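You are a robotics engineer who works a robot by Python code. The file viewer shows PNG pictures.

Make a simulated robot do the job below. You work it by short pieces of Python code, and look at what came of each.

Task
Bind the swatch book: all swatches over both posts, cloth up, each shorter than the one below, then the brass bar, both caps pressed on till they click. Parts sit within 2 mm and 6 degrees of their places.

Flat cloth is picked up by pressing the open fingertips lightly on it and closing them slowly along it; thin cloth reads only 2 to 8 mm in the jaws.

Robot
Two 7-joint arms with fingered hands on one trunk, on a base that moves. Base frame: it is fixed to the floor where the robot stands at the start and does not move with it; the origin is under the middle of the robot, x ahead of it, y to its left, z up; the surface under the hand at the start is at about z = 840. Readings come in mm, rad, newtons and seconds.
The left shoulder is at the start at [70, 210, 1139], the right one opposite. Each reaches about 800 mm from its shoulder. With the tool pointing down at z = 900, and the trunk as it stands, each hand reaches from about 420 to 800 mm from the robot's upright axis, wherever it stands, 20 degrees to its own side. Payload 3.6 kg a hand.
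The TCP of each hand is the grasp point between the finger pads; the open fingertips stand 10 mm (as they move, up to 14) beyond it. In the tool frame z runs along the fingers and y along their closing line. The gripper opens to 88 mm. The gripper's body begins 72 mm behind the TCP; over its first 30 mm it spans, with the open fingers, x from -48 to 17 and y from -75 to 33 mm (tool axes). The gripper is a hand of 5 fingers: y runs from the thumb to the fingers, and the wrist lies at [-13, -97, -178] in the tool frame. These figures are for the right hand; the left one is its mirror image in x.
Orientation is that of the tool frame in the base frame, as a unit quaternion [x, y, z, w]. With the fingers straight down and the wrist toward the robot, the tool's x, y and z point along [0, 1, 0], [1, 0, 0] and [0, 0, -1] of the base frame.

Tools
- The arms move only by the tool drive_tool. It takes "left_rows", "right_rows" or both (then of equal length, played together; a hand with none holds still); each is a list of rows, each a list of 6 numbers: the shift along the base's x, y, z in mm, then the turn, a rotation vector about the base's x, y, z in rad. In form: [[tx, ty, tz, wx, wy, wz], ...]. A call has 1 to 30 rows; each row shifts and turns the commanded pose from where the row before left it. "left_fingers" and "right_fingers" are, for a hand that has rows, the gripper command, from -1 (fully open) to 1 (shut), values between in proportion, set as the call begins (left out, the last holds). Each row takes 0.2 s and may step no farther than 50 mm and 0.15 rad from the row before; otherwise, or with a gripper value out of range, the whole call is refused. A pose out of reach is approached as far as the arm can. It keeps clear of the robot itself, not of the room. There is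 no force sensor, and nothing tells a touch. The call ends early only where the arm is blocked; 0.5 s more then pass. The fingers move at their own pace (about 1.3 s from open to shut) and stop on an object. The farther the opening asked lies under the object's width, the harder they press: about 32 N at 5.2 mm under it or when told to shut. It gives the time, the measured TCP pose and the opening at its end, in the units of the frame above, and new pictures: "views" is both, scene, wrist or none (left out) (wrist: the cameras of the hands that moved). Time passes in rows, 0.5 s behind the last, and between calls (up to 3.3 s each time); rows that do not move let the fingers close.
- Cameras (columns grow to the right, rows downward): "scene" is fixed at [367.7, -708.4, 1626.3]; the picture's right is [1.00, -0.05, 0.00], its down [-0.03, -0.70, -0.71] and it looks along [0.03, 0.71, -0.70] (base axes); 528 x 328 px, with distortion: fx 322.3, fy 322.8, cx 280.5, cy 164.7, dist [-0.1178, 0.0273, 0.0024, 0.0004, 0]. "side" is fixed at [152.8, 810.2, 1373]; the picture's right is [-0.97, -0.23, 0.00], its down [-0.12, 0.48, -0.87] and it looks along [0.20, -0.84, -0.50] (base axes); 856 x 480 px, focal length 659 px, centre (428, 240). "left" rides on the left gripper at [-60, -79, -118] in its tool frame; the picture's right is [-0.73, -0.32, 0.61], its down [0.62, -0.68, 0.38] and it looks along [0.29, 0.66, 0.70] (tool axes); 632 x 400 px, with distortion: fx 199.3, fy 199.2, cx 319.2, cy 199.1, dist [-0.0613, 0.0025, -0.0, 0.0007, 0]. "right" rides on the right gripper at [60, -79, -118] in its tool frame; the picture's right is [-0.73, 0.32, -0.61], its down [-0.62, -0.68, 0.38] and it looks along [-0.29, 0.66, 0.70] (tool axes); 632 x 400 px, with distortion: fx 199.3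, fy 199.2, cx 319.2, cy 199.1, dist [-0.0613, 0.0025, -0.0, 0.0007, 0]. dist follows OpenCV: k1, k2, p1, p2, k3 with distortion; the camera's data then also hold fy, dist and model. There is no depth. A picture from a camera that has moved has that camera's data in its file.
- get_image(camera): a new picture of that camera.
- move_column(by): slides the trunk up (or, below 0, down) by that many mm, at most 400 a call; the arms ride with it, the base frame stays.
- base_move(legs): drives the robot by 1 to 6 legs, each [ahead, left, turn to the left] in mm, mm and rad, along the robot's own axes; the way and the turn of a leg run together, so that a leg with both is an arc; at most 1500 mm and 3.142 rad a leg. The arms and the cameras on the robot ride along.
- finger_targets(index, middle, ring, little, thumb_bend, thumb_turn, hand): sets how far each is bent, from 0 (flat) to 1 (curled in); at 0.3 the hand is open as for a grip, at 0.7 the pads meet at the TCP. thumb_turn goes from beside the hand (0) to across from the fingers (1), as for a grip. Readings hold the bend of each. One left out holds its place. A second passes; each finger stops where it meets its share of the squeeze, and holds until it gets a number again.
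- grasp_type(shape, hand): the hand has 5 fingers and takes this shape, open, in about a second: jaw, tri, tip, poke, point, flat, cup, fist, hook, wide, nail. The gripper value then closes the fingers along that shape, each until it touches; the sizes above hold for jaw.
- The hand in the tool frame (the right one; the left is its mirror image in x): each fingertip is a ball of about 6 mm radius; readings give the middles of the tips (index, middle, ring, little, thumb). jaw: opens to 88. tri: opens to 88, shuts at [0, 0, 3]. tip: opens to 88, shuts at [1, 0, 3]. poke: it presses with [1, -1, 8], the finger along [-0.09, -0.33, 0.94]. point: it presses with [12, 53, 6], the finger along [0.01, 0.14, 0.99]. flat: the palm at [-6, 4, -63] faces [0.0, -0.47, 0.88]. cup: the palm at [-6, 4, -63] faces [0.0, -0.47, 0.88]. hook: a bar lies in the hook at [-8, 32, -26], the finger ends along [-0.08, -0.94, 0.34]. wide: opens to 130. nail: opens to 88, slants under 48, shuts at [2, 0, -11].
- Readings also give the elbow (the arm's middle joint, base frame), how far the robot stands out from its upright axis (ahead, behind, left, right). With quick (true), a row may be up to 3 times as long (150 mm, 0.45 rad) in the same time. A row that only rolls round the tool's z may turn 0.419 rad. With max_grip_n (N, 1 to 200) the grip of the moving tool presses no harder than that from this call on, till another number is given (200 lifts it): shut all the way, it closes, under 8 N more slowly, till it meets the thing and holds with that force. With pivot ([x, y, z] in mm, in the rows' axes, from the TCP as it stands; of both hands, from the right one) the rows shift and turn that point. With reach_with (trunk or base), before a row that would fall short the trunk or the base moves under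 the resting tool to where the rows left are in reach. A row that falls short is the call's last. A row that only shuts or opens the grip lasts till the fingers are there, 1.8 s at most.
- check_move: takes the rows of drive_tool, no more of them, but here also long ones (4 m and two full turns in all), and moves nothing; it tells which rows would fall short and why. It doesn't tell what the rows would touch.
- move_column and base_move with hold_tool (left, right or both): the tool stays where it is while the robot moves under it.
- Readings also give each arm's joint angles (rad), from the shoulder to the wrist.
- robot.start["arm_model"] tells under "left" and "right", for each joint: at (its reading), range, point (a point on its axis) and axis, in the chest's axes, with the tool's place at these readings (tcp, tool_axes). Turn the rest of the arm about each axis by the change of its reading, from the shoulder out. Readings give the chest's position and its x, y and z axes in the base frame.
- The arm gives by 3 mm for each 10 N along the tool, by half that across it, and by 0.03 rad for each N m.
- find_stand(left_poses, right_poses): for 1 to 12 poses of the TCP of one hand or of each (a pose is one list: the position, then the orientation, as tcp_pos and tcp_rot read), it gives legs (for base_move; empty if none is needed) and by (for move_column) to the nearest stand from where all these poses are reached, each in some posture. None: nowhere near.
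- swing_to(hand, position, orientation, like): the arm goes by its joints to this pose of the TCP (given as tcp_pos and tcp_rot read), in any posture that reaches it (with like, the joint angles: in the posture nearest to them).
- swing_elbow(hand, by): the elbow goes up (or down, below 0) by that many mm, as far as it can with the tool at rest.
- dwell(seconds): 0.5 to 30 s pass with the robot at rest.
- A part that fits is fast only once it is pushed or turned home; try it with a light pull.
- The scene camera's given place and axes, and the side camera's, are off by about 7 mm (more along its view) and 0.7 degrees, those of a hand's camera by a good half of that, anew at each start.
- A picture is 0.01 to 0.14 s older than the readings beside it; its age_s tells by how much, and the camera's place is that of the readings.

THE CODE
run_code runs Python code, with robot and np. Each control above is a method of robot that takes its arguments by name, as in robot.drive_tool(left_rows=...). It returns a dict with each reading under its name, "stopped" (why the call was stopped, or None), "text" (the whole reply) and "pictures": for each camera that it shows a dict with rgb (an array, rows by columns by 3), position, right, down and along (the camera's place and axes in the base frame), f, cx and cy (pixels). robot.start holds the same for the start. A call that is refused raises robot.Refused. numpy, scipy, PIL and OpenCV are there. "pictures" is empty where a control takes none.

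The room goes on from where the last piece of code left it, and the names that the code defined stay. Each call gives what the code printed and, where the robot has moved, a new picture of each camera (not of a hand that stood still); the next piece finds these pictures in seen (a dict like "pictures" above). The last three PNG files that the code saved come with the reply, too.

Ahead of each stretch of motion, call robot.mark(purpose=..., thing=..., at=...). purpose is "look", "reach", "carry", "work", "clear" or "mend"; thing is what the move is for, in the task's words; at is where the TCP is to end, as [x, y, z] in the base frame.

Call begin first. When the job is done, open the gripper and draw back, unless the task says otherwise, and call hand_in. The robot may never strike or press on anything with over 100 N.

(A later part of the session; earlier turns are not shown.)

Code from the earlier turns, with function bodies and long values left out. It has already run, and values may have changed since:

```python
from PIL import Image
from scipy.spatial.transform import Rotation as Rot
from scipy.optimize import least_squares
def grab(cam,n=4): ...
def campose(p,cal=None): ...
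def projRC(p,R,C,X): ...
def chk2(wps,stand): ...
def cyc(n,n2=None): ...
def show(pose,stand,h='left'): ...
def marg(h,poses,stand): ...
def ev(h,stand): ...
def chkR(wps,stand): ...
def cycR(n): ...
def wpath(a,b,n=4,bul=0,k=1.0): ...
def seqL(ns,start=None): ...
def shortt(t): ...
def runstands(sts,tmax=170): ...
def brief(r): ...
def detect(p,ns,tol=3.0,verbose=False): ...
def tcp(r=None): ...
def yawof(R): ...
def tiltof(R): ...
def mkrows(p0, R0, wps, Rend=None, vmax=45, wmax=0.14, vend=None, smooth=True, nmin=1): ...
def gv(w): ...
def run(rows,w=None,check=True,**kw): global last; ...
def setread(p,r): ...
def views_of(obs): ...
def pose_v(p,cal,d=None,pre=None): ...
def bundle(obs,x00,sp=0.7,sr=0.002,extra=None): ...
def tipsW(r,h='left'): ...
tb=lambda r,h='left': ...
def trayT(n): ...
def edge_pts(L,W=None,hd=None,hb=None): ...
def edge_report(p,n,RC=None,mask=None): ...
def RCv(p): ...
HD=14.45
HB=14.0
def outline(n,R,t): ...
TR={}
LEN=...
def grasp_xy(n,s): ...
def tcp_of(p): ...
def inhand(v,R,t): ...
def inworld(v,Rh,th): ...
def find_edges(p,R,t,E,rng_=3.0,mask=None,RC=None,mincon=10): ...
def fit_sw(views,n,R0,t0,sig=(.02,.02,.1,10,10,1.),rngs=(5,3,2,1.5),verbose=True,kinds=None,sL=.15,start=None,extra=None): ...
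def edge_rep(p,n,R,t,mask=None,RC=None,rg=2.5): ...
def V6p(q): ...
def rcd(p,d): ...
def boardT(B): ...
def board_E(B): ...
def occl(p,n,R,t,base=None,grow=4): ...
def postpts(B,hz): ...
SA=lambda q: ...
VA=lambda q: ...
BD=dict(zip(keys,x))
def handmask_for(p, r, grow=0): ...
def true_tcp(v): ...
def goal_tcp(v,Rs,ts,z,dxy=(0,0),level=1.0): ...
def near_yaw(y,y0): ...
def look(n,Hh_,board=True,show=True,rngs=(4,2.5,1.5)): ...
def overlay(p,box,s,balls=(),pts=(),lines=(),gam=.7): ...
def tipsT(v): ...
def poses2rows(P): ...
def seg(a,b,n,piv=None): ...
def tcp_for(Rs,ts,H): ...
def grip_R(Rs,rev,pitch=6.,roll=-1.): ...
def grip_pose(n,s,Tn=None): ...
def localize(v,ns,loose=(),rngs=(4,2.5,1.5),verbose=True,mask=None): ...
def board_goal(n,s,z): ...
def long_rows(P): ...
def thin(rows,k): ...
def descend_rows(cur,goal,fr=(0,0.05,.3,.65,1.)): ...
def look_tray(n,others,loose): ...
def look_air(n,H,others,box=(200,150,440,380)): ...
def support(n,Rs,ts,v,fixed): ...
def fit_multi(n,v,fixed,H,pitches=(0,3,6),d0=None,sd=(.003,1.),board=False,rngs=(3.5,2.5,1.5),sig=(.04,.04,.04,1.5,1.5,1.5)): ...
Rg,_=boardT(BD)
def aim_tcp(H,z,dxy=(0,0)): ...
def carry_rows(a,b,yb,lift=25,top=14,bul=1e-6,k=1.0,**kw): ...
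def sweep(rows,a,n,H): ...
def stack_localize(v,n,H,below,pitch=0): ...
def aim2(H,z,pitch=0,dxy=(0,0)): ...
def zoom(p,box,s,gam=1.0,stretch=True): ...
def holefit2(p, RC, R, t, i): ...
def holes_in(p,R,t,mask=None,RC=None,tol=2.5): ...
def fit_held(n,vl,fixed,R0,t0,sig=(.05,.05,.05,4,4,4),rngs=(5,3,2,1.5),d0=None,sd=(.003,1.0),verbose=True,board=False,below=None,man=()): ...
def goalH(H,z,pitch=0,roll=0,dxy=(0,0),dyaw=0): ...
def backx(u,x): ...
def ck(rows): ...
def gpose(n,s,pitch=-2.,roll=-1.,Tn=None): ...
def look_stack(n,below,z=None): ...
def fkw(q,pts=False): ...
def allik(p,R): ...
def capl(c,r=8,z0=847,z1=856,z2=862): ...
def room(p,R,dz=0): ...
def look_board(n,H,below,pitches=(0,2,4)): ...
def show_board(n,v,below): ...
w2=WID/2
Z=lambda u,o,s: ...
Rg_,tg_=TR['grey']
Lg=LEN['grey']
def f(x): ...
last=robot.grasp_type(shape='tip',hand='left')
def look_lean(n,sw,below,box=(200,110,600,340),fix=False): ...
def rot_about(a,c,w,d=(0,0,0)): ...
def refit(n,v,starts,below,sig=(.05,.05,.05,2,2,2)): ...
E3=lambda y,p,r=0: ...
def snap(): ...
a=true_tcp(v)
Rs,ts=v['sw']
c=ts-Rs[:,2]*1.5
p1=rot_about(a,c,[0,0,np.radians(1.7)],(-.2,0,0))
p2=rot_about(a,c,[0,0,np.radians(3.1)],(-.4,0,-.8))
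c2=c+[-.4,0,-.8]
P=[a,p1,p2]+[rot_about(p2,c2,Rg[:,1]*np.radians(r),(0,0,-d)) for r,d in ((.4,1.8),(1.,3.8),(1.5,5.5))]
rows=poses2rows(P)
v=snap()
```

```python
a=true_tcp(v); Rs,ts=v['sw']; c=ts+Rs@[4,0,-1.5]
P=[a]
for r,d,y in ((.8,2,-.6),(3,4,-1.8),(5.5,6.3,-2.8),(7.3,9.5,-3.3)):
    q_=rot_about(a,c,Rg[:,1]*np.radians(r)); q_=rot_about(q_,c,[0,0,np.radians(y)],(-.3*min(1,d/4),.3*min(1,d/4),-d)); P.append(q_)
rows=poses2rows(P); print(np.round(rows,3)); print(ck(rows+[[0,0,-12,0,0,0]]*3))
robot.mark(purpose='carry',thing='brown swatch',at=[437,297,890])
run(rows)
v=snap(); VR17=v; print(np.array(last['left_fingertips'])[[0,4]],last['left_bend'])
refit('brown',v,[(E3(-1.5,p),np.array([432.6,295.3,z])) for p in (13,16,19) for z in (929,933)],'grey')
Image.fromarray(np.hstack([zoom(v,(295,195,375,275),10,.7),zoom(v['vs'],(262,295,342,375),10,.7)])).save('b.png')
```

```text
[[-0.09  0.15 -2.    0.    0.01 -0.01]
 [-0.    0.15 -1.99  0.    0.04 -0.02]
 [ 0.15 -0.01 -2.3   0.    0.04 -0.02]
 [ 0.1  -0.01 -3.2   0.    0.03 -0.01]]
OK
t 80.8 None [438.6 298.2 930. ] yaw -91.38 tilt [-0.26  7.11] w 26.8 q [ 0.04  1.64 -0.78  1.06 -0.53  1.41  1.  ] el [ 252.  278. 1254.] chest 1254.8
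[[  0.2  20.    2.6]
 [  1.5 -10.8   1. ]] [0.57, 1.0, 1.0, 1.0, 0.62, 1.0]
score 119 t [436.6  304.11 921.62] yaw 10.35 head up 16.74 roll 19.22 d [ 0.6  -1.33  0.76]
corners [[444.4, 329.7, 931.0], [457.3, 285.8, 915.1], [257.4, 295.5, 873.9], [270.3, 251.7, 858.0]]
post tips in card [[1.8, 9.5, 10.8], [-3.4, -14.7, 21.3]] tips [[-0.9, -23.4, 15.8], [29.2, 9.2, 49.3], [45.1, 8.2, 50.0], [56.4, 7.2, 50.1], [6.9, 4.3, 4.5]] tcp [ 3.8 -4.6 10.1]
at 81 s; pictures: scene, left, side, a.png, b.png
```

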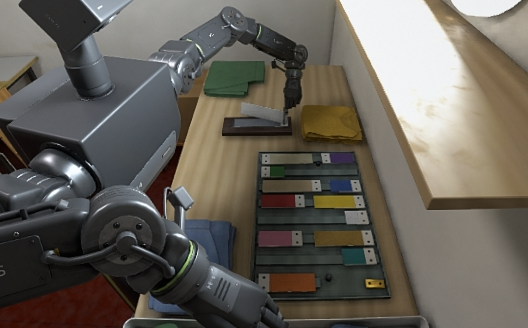

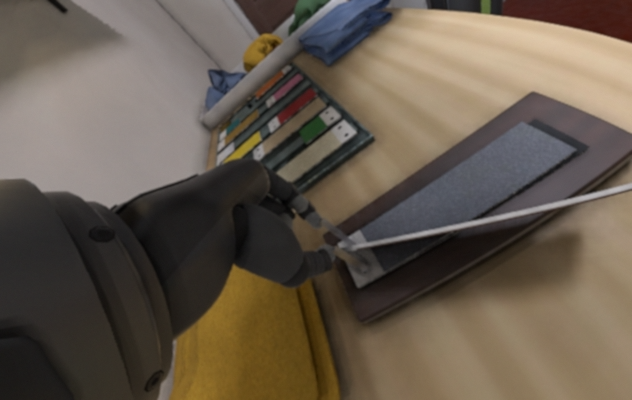

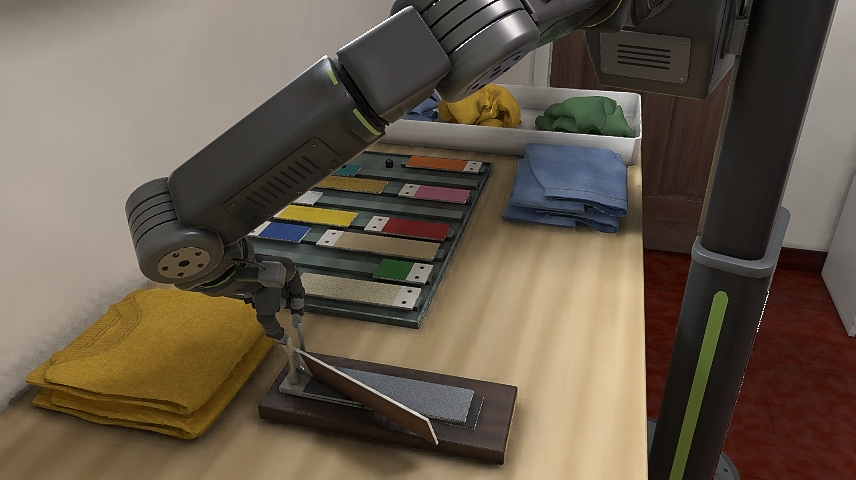

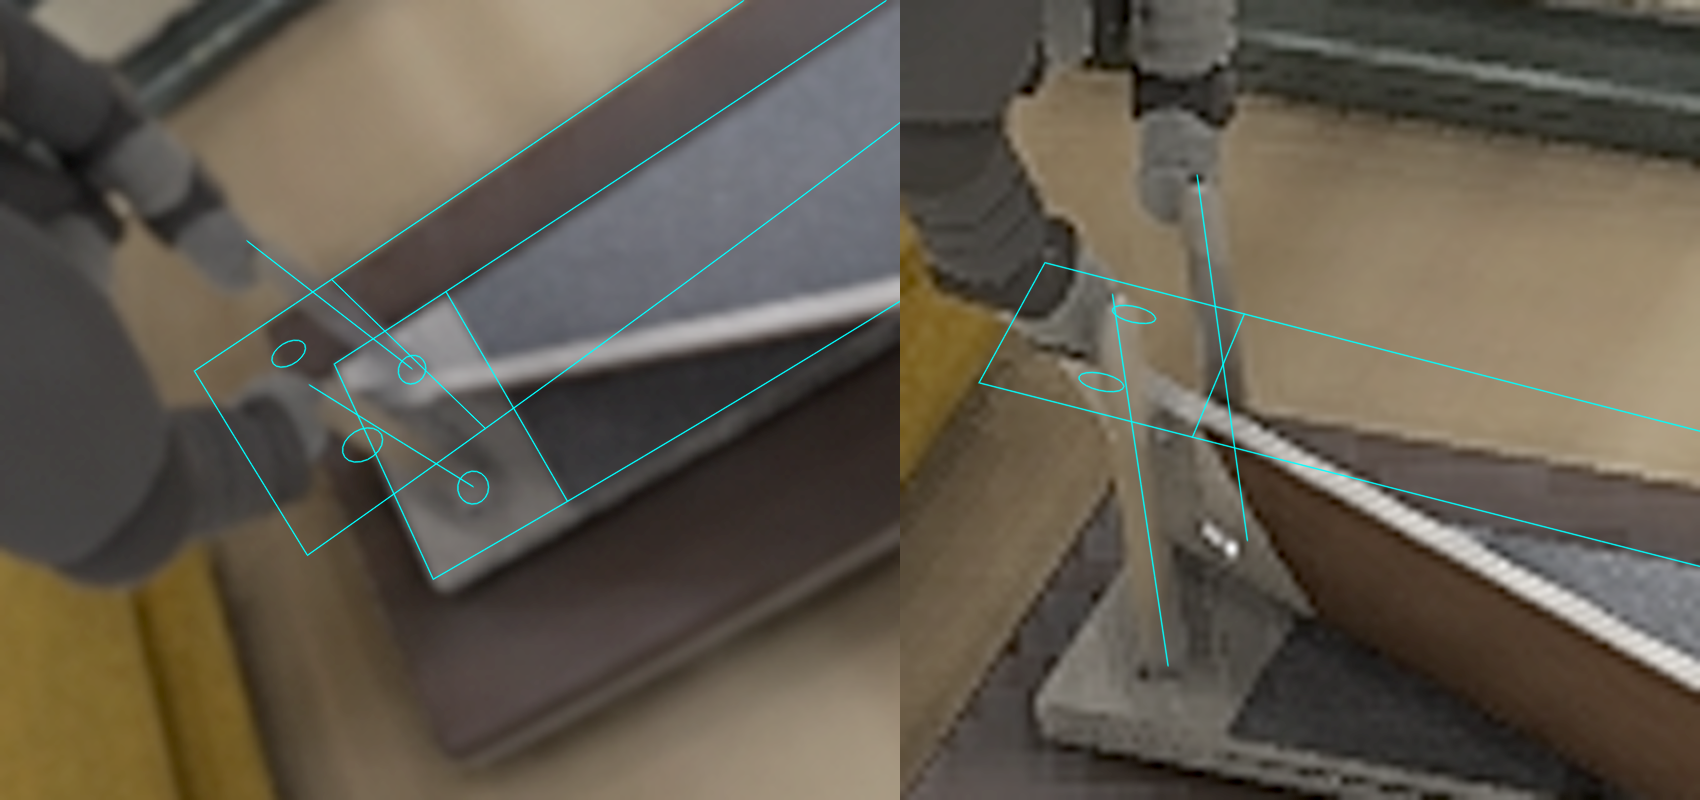

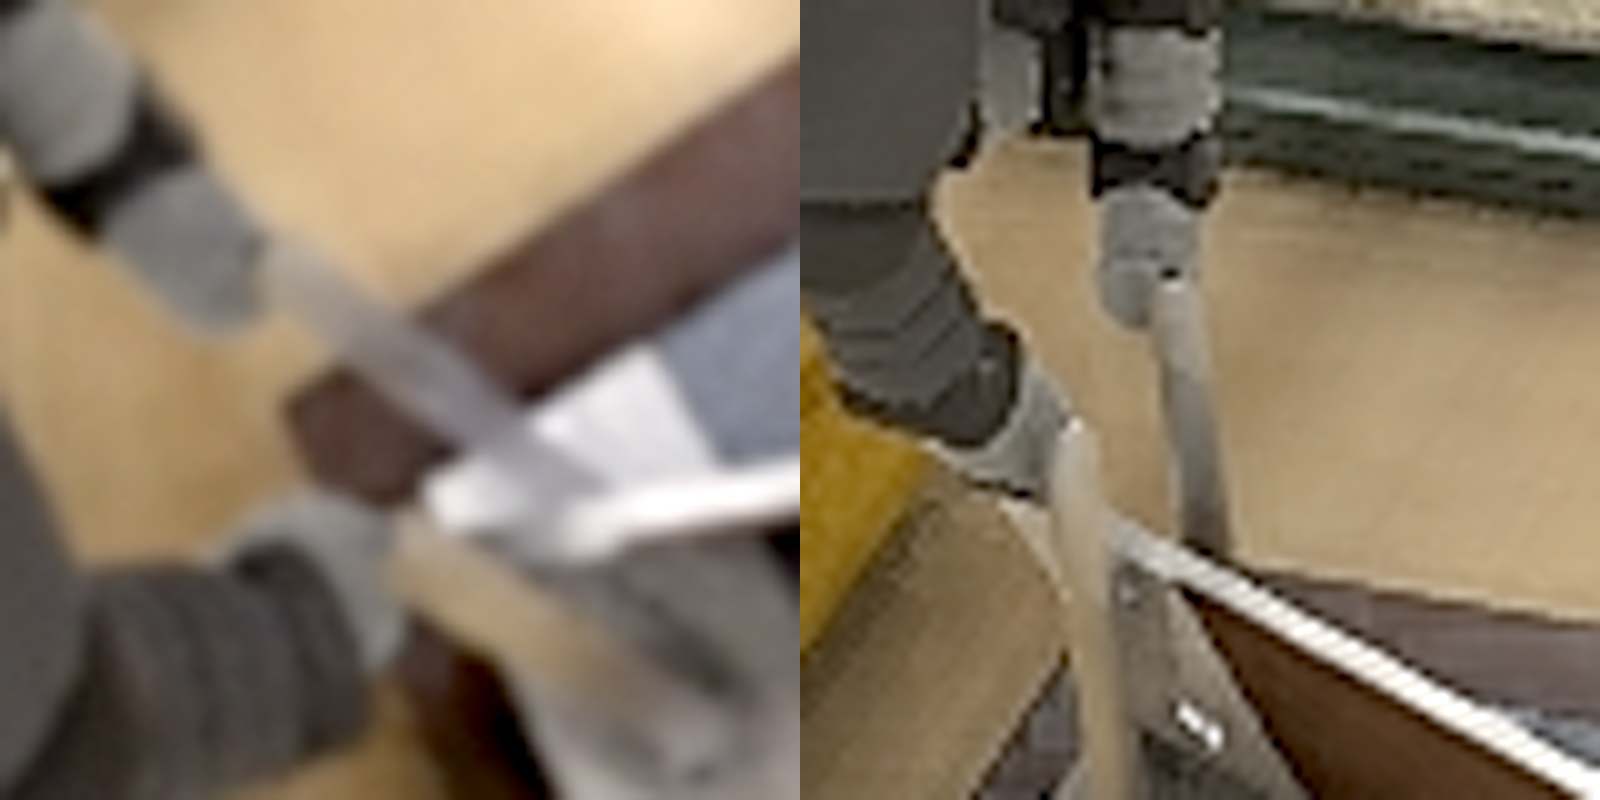

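```python
v=VR17; vs=v['vs']; vc=v['vc']
Image.fromarray(zoom(v,(290,80,632,340),4.5,.7)).save('a.png')
Image.fromarray(zoom(vs,(250,290,530,475),6,.8)).save('b.png')
Image.fromarray(zoom(vc,(215,80,315,150),14,.7)).save('c.png')
print(last['left_fingertips'],last['left_gripper_width'])
```

```text
[[0.2, 20.0, 2.6], [6.3, -1.7, -48.3], [20.6, -3.6, -55.0], [31.0, -4.8, -59.3], [1.5, -10.8, 1.0]] 26.8
at 81 s; pictures: a.png, b.png, c.png
```

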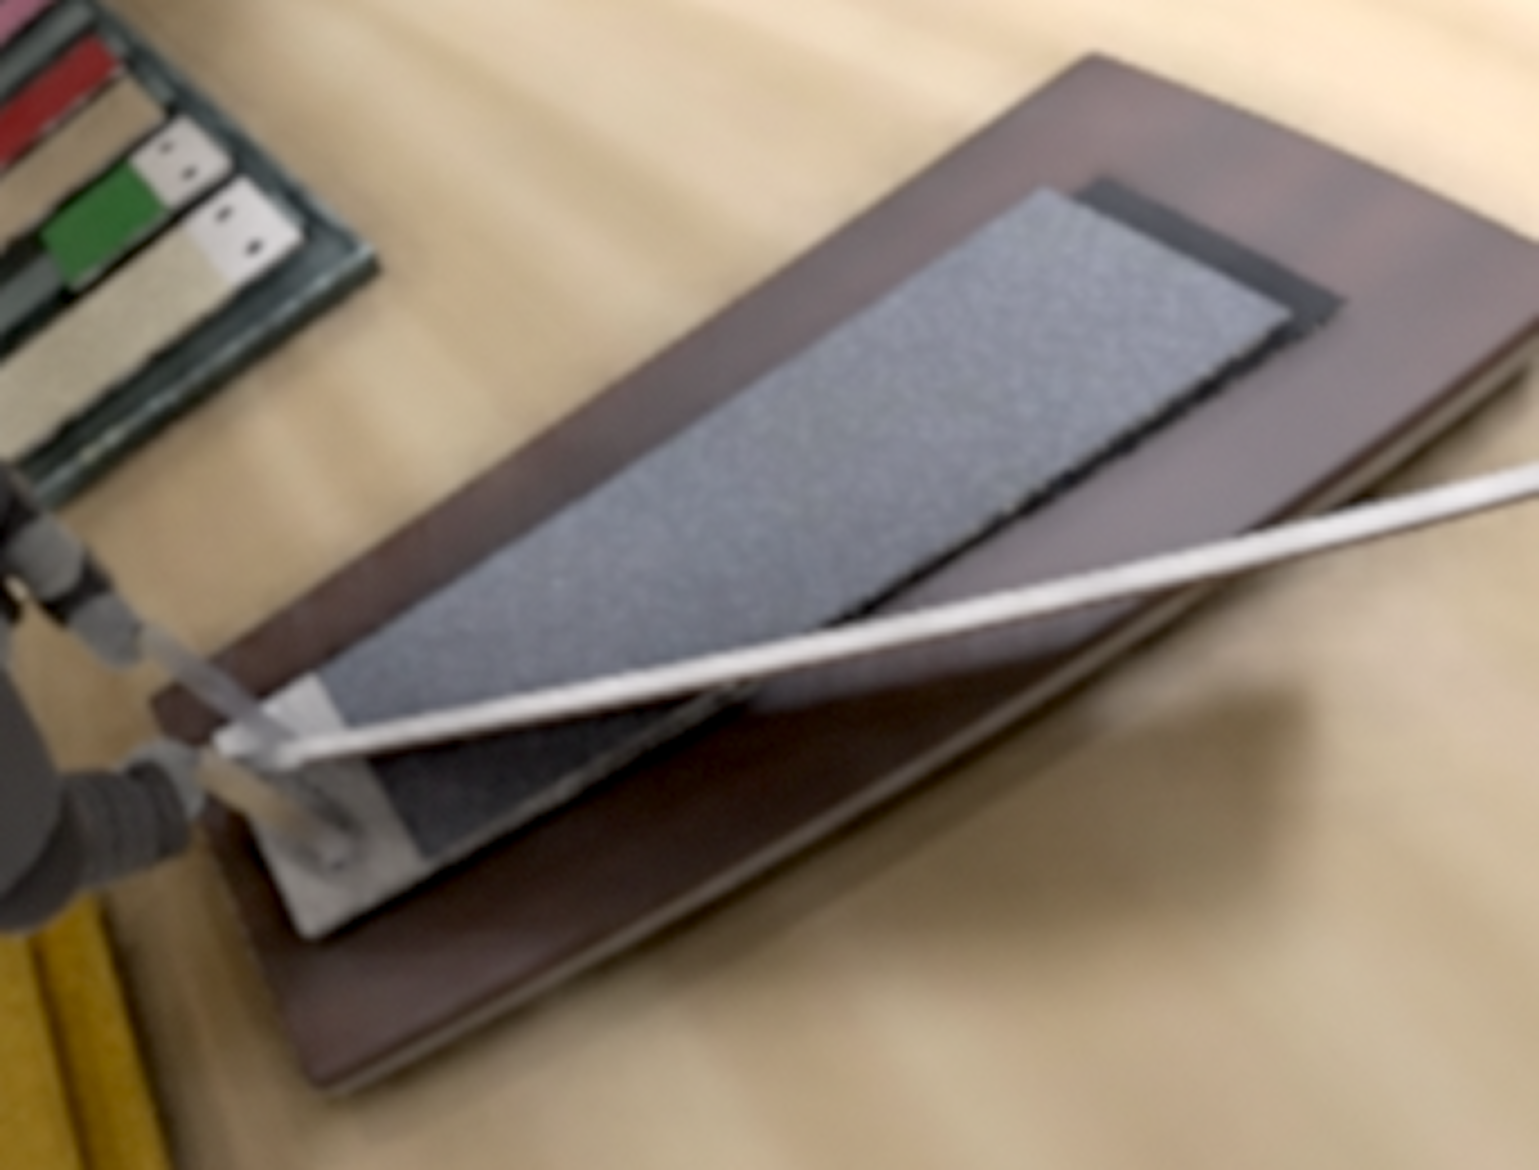

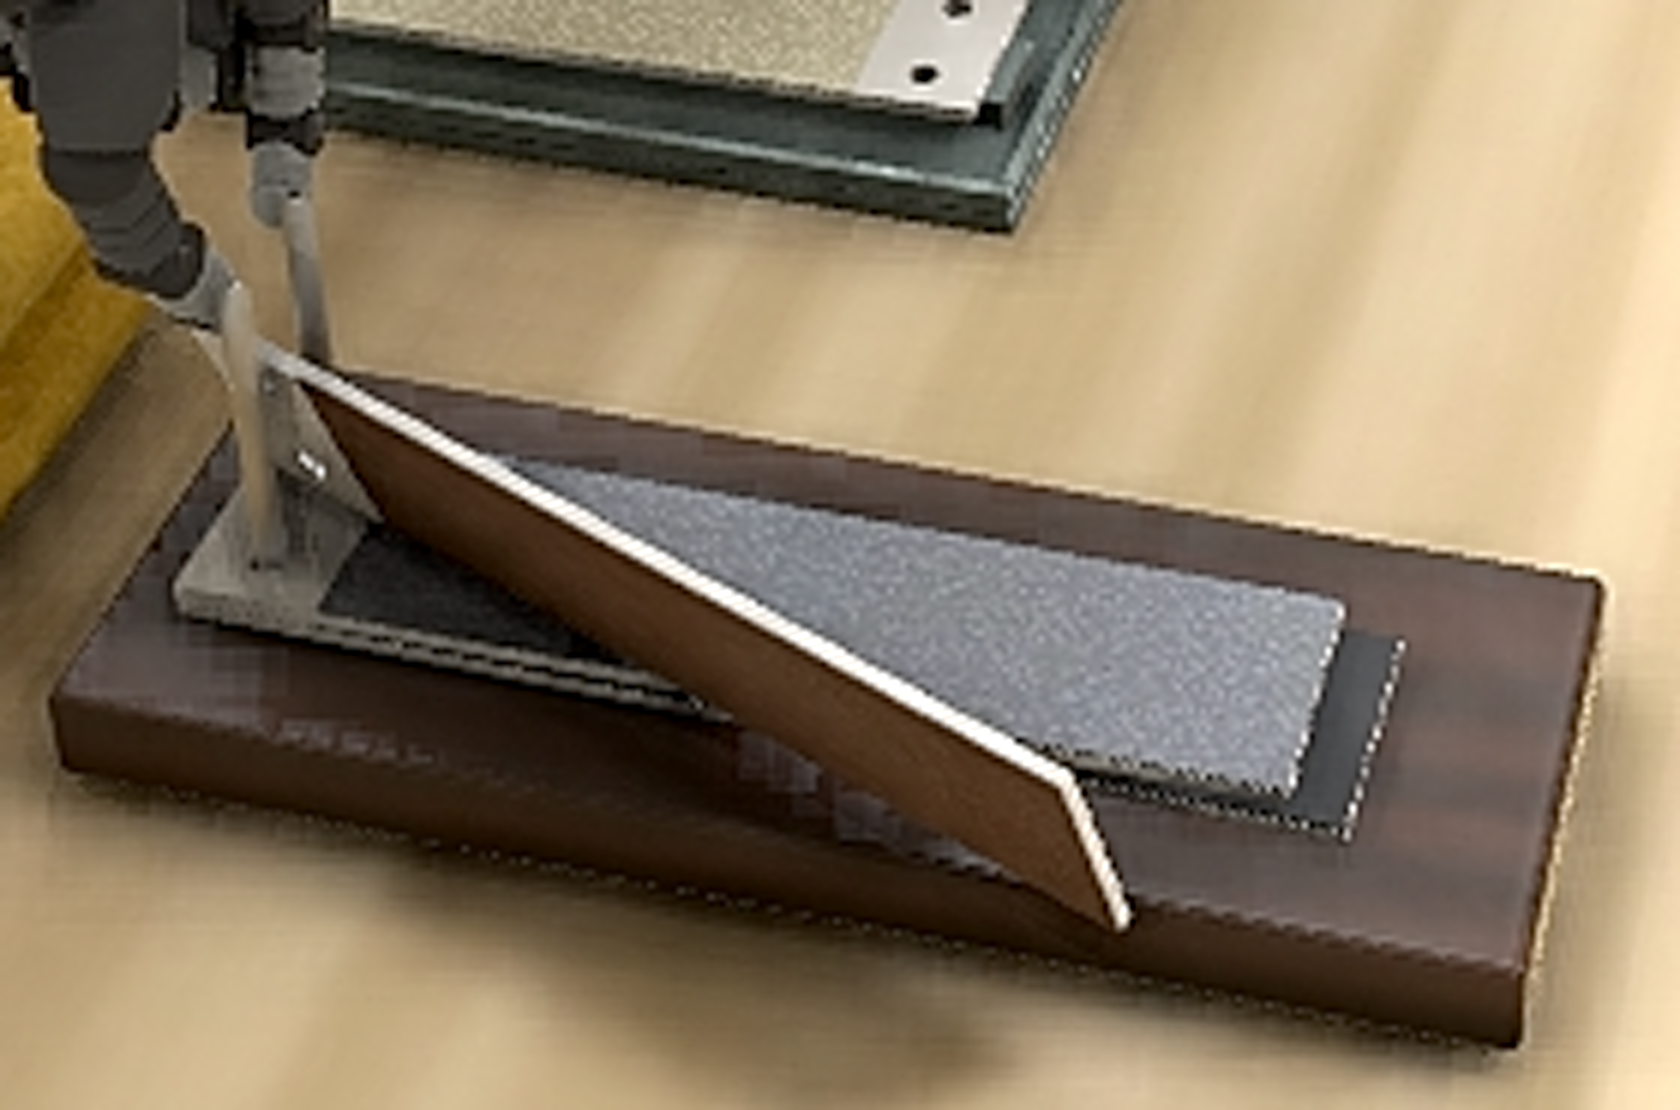

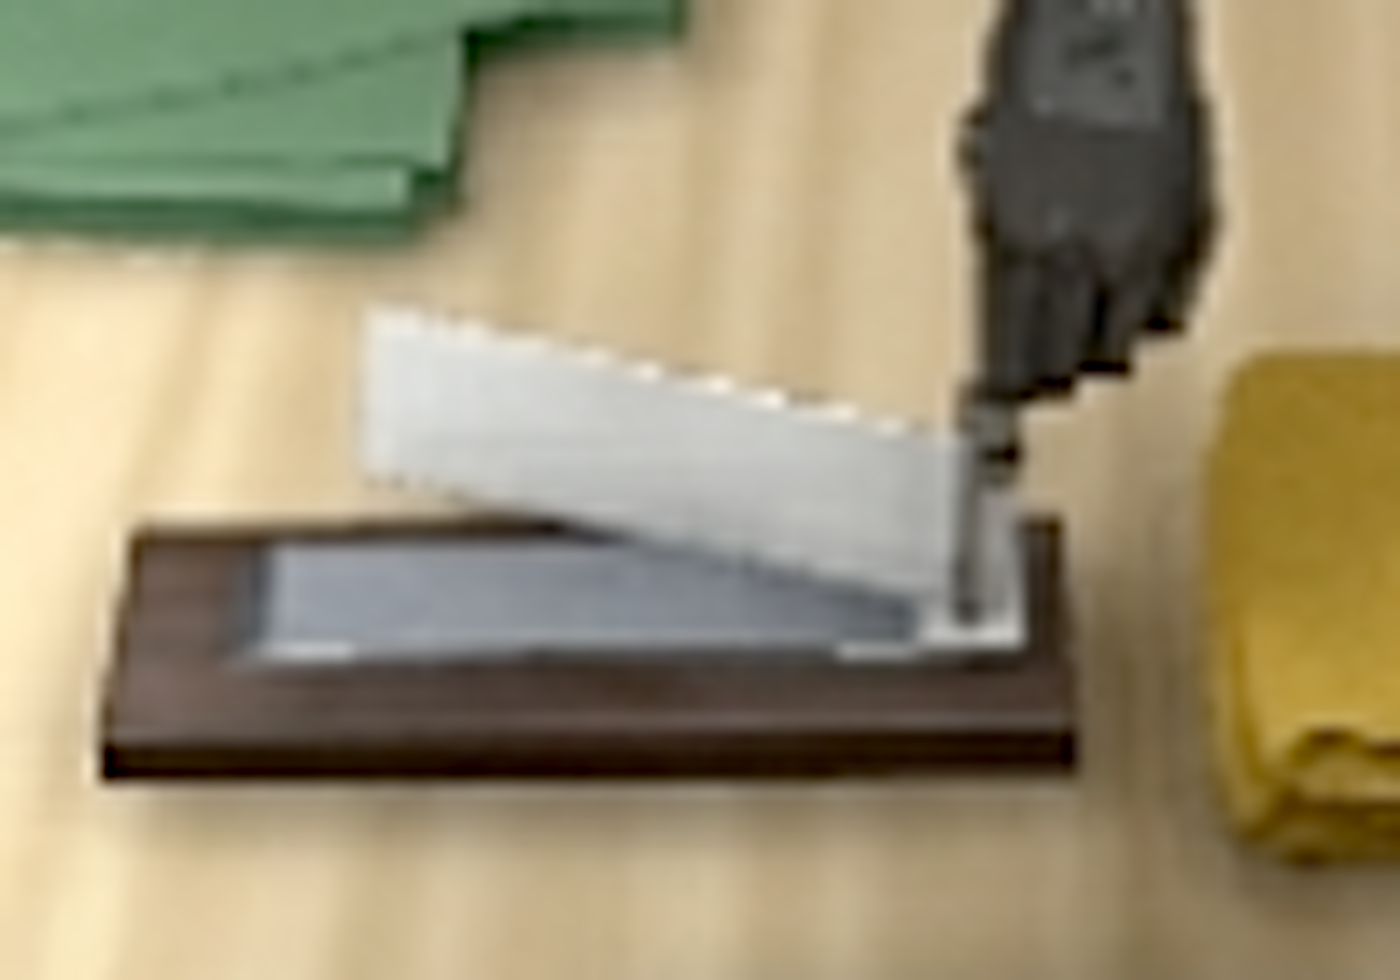

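```python
L=LEN['brown']
man=[(vs,(HD-L,-w2,0),Z((1062,785),(250,290),6)),(vs,(HD-L,w2,0),Z((1120,928),(250,290),6)),(vs,(-HB,-w2,0),Z((298,383),(250,290),6)),(vs,(-HB,w2,0),Z((383,522),(250,290),6)),(vs,(HD,-w2,0),Z((190,335),(250,290),6)),
 (vc,(HD-L,-w2,-3),Z((368,315),(215,80),14)),(vc,(HD-L,w2,-3),Z((368,480),(215,80),14)),(v,(HD,-w2,-1.5),Z((222,742),(290,80),4.5))]
stat=[(v,Rg_@[HD,w2,0]+tg_,Z((310,937),(290,80),4.5)),(v,Rg_@[-HB,w2,0]+tg_,Z((432,860),(290,80),4.5)),(v,Rg_@[-HB,-w2,0]+tg_,Z((320,672),(290,80),4.5)),(v,Rg_@[HD-Lg,w2,0]+tg_,Z((1290,313),(290,80),4.5)),(v,Rg_@[HD-Lg,-w2,0]+tg_,Z((1042,183),(290,80),4.5))]
ue=[Z((800,648),(290,80),4.5),Z((1500,487),(290,80),4.5)]
def f(x):
    R=Rot.from_rotvec(x[:3]).as_matrix(); t=x[3:6]; RC=rcd(v,x[6:12]); r=[x[6:9]/.003,x[9:12]/3]
    for p,X,u in man: r.append(projRC(p,*(RC if p is v else campose(p)),R@np.array(X)+t)-u)
    for p,X,u in stat: r.append(projRC(p,*RC,X)-u)
    for k in range(2): r.append(projRC(v,*RC,R@[x[12+k],-w2,-1.5]+t)-ue[k])
    return np.concatenate(r)
R0_=Rot.from_euler('ZYX',[-20,0,-110],degrees=True)
so=least_squares(f,np.r_[R0_.as_rotvec(),433,298,893,np.zeros(6),-80,-160],x_scale=[.01]*3+[1]*3+[.01]*3+[1]*5); x=so.x
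print(x.round(3),f(x)[6:].round(1))
Rs,ts=Rot.from_rotvec(x[:3]).as_matrix(),x[3:6]; v['d']=x[6:12].copy(); v['sw']=(Rs,ts)
print(Rot.from_matrix(Rs).as_euler('ZYX',degrees=True),ts)
print('corners',(np.array([[HD,w2,-1.5],[HD,-w2,-1.5],[HD-L,w2,-1.5],[HD-L,-w2,-1.5]])@Rs.T+ts).round(1))
print('tips world',tipsT(v).round(1),'tips in card',((tipsT(v)-ts)@Rs).round(1),'tcp',true_tcp(v)[0])
for h in (10,25,40,55,70): print(h,((postpts(BD,h)-ts)@Rs).round(1).tolist())
ln=outline('brown',Rs,ts)
Image.fromarray(overlay(vs,(250,290,530,475),6,[(X,5.5) for X in tipsT(v)[[0,4]]],lines=ln)).save('a.png')
Image.fromarray(overlay(vc,(215,80,315,150),14,lines=ln)).save('b.png')
```

```text
[  -1.86    0.41   -0.26  429.74  296.44  890.27    0.      0.      0.      4.13   -1.75    4.94  -82.96 -160.04] [-0.1  0.5  1.4  1.9  2.4  0.4  3.5  2.2  2.6 -1.2 -0.5 -1.2 -1.6 -1.4 -7.2  4.7  2.7 -3.2  2.2 -1.5  2.4 -1.1 -0.3  0.   0.8  1.4 -0.1 -0.5 -0.1 -0.2]
[ -24.14    1.44 -108.55] [429.74 296.44 890.27]
corners [[438.7 282.4 867.4]
 [446.  296.  913.3]
 [257.6 363.6 872.4]
 [264.9 377.2 918.3]]
tips world [[442.2 276.3 932. ]
 [455.2 298.  981.6]
 [470.3 299.5 986.4]
 [481.2 300.5 989.4]
 [444.6 307.  933.2]] tips in card [[  18.6  -35.8  -26. ]
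 [  20.3  -90.9  -18. ]
 [  33.3  -98.2  -12.5]
 [  42.8 -102.9   -8.5]
 [   8.1  -45.9    1.2]] tcp [442.91 296.28 934.46]
10 [[-1.1, 13.3, 18.1], [9.4, 21.0, -5.5]]
25 [[-1.5, -0.9, 13.3], [9.0, 6.8, -10.3]]
40 [[-1.9, -15.1, 8.5], [8.6, -7.5, -15.1]]
55 [[-2.2, -29.3, 3.8], [8.2, -21.7, -19.8]]
70 [[-2.6, -43.5, -1.0], [7.9, -35.9, -24.6]]
at 81 s; pictures: a.png, b.png
```

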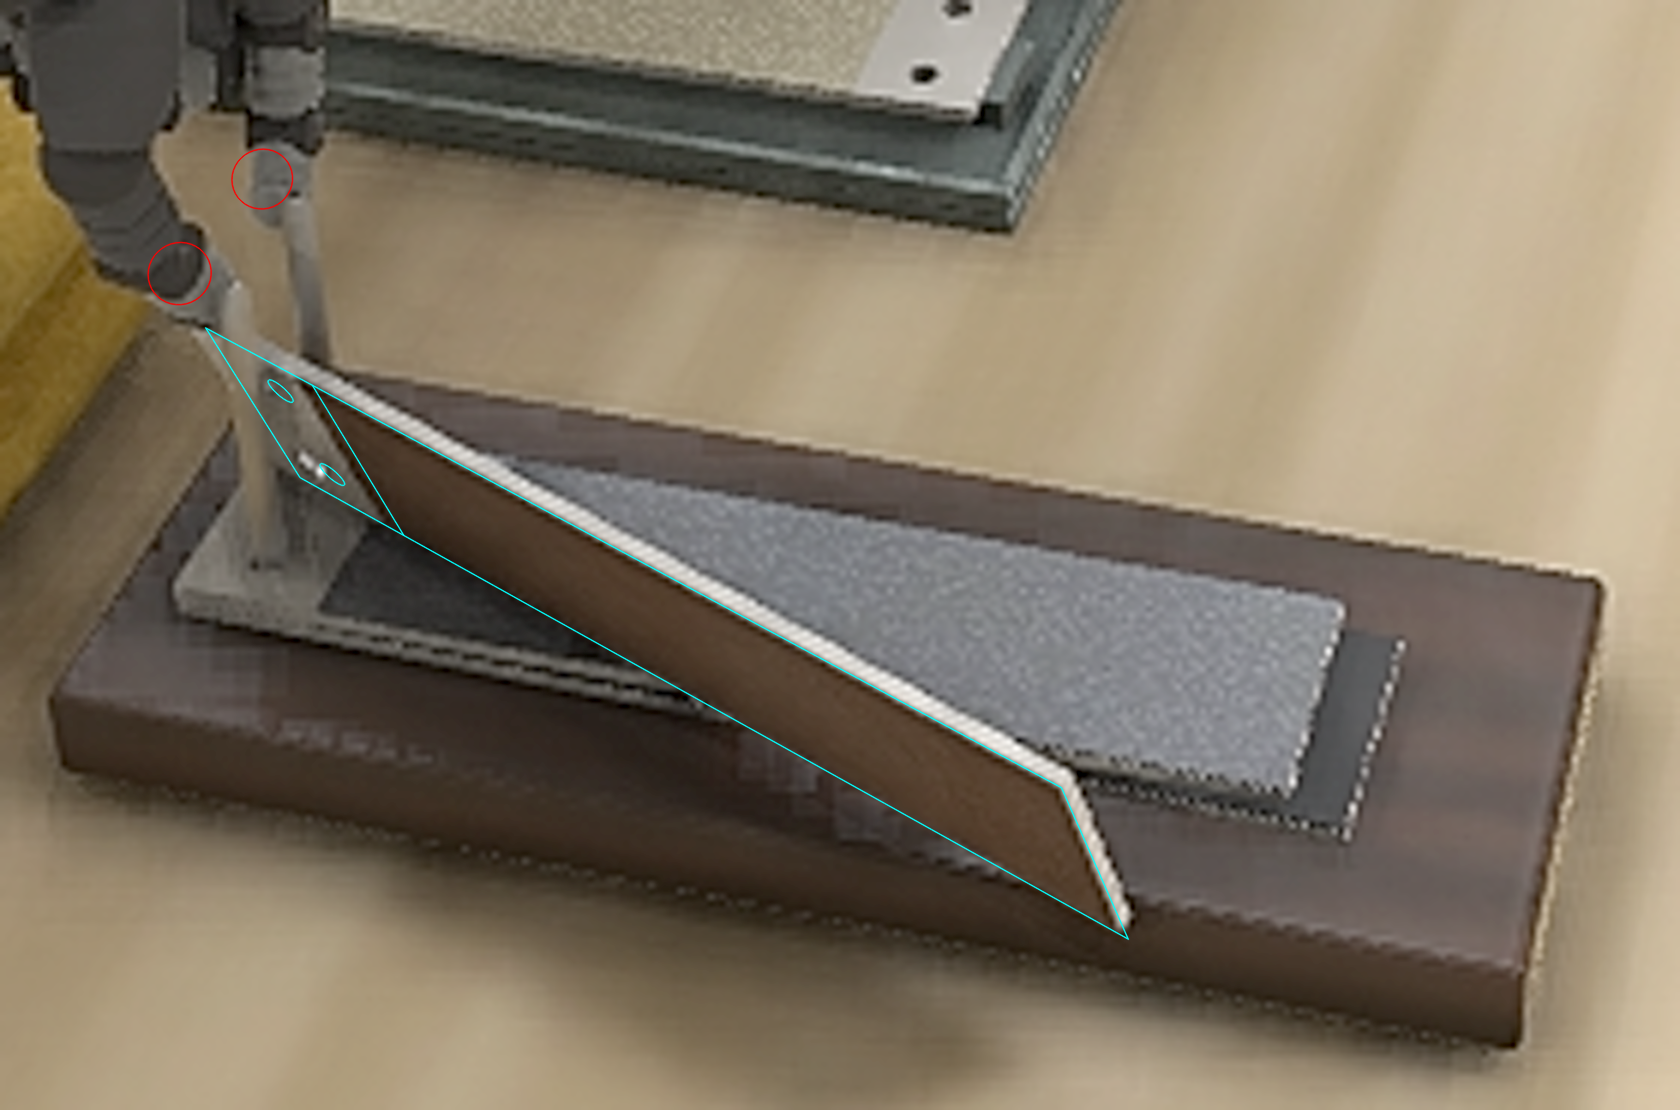

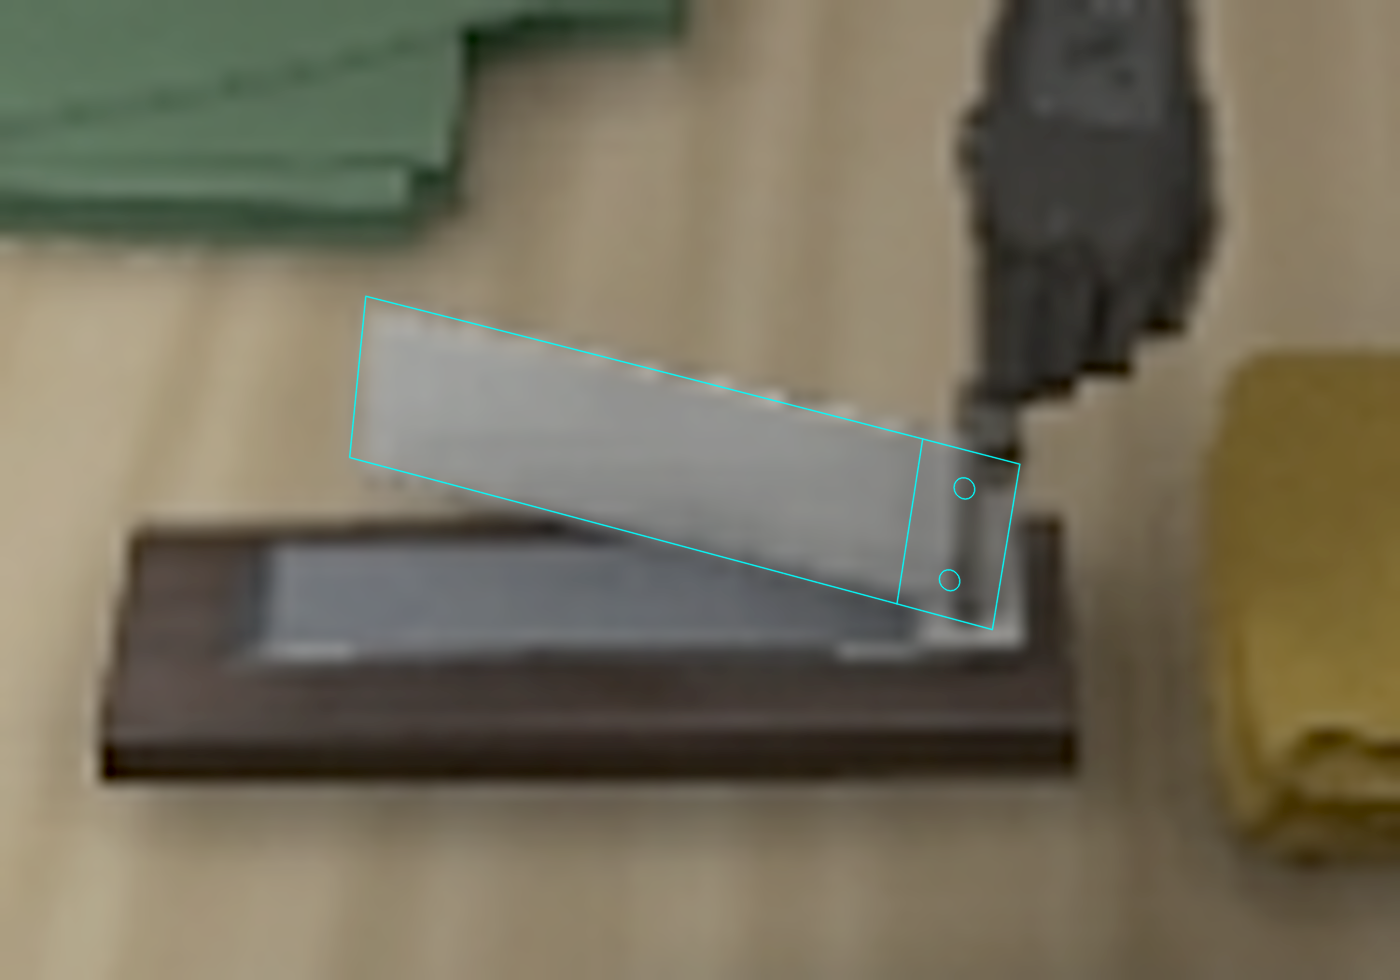

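```python
v2=snap(); print([np.abs(a_['avg']-b_['avg']).mean(2)[sl].max() for a_,b_,sl in ((v2,v,np.s_[150:300,330:632]),(v2['vs'],vs,np.s_[330:470,280:480]),(v2['vc'],vc,np.s_[90:130,230:290]))])
man=man[:-1]+[(vs,(0,13.46,0),Z((309,465),(250,290),6))]
so=least_squares(f,x,x_scale=[.01]*3+[1]*3+[.01]*3+[1]*5); x=so.x
print(x.round(3),f(x)[6:].round(1))
Rs,ts=Rot.from_rotvec(x[:3]).as_matrix(),x[3:6]; v['d']=x[6:12].copy(); v['sw']=(Rs,ts)
print(Rot.from_matrix(Rs).as_euler('ZYX',degrees=True),ts)
print('corners',(np.array([[HD,w2,-1.5],[HD,-w2,-1.5],[HD-L,w2,-1.5],[HD-L,-w2,-1.5]])@Rs.T+ts).round(1))
print('tips world',tipsT(v).round(1)[[0,4]],'tips in card',((tipsT(v)-ts)@Rs).round(1)[[0,4]],'tcp',true_tcp(v)[0])
for h in (10,25,40,55,70): print(h,((postpts(BD,h)-ts)@Rs).round(1).tolist())
ln=outline('brown',Rs,ts)
Image.fromarray(overlay(vs,(250,290,530,475),6,[(X,5.5) for X in tipsT(v)[[0,4]]],lines=ln)).save('a.png')
Image.fromarray(overlay(v,(290,80,632,340),4.5 if False else 4,lines=ln+outline('grey',*TR['grey']))).save('b.png')
```

```text
[np.float32(4.8888907), np.float32(2.2222264), np.float32(1.5833334)]
[  -1.89    0.38   -0.27  433.63  295.83  890.42    0.     -0.     -0.      1.46   -2.93    1.81  -87.63 -165.36] [-0.7  0.4  0.1  0.1 -0.3  0.   0.5  0.7 -0.6 -1.6 -0.1  0.3 -1.   0.1  0.8  0.3 -0.3 -1.1 -0.4  0.4 -0.2  0.   0.3 -0.2  0.4  0.8  0.2  0.9 -0.2 -0.9]
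[ -22.75    0.13 -109.69] [433.63 295.83 890.43]
corners [[443.2 281.4 868.1]
 [449.6 296.4 913.7]
 [260.2 358.2 868.6]
 [266.6 373.2 914.1]]
tips world [[439.6 275.1 928.9]
 [441.9 305.9 930.1]] tips in card [[ 13.4 -30.6 -28.8]
 [  3.7 -41.5  -1.6]] tcp [440.24 295.11 931.33]
10 [[-5.0, 13.4, 17.5], [4.8, 21.8, -6.0]]
25 [[-5.1, -0.7, 12.5], [4.8, 7.7, -11.1]]
40 [[-5.1, -14.8, 7.4], [4.8, -6.4, -16.2]]
55 [[-5.1, -29.0, 2.4], [4.7, -20.5, -21.2]]
70 [[-5.2, -43.1, -2.7], [4.7, -34.7, -26.3]]
at 81 s; pictures: a.png, b.png
```

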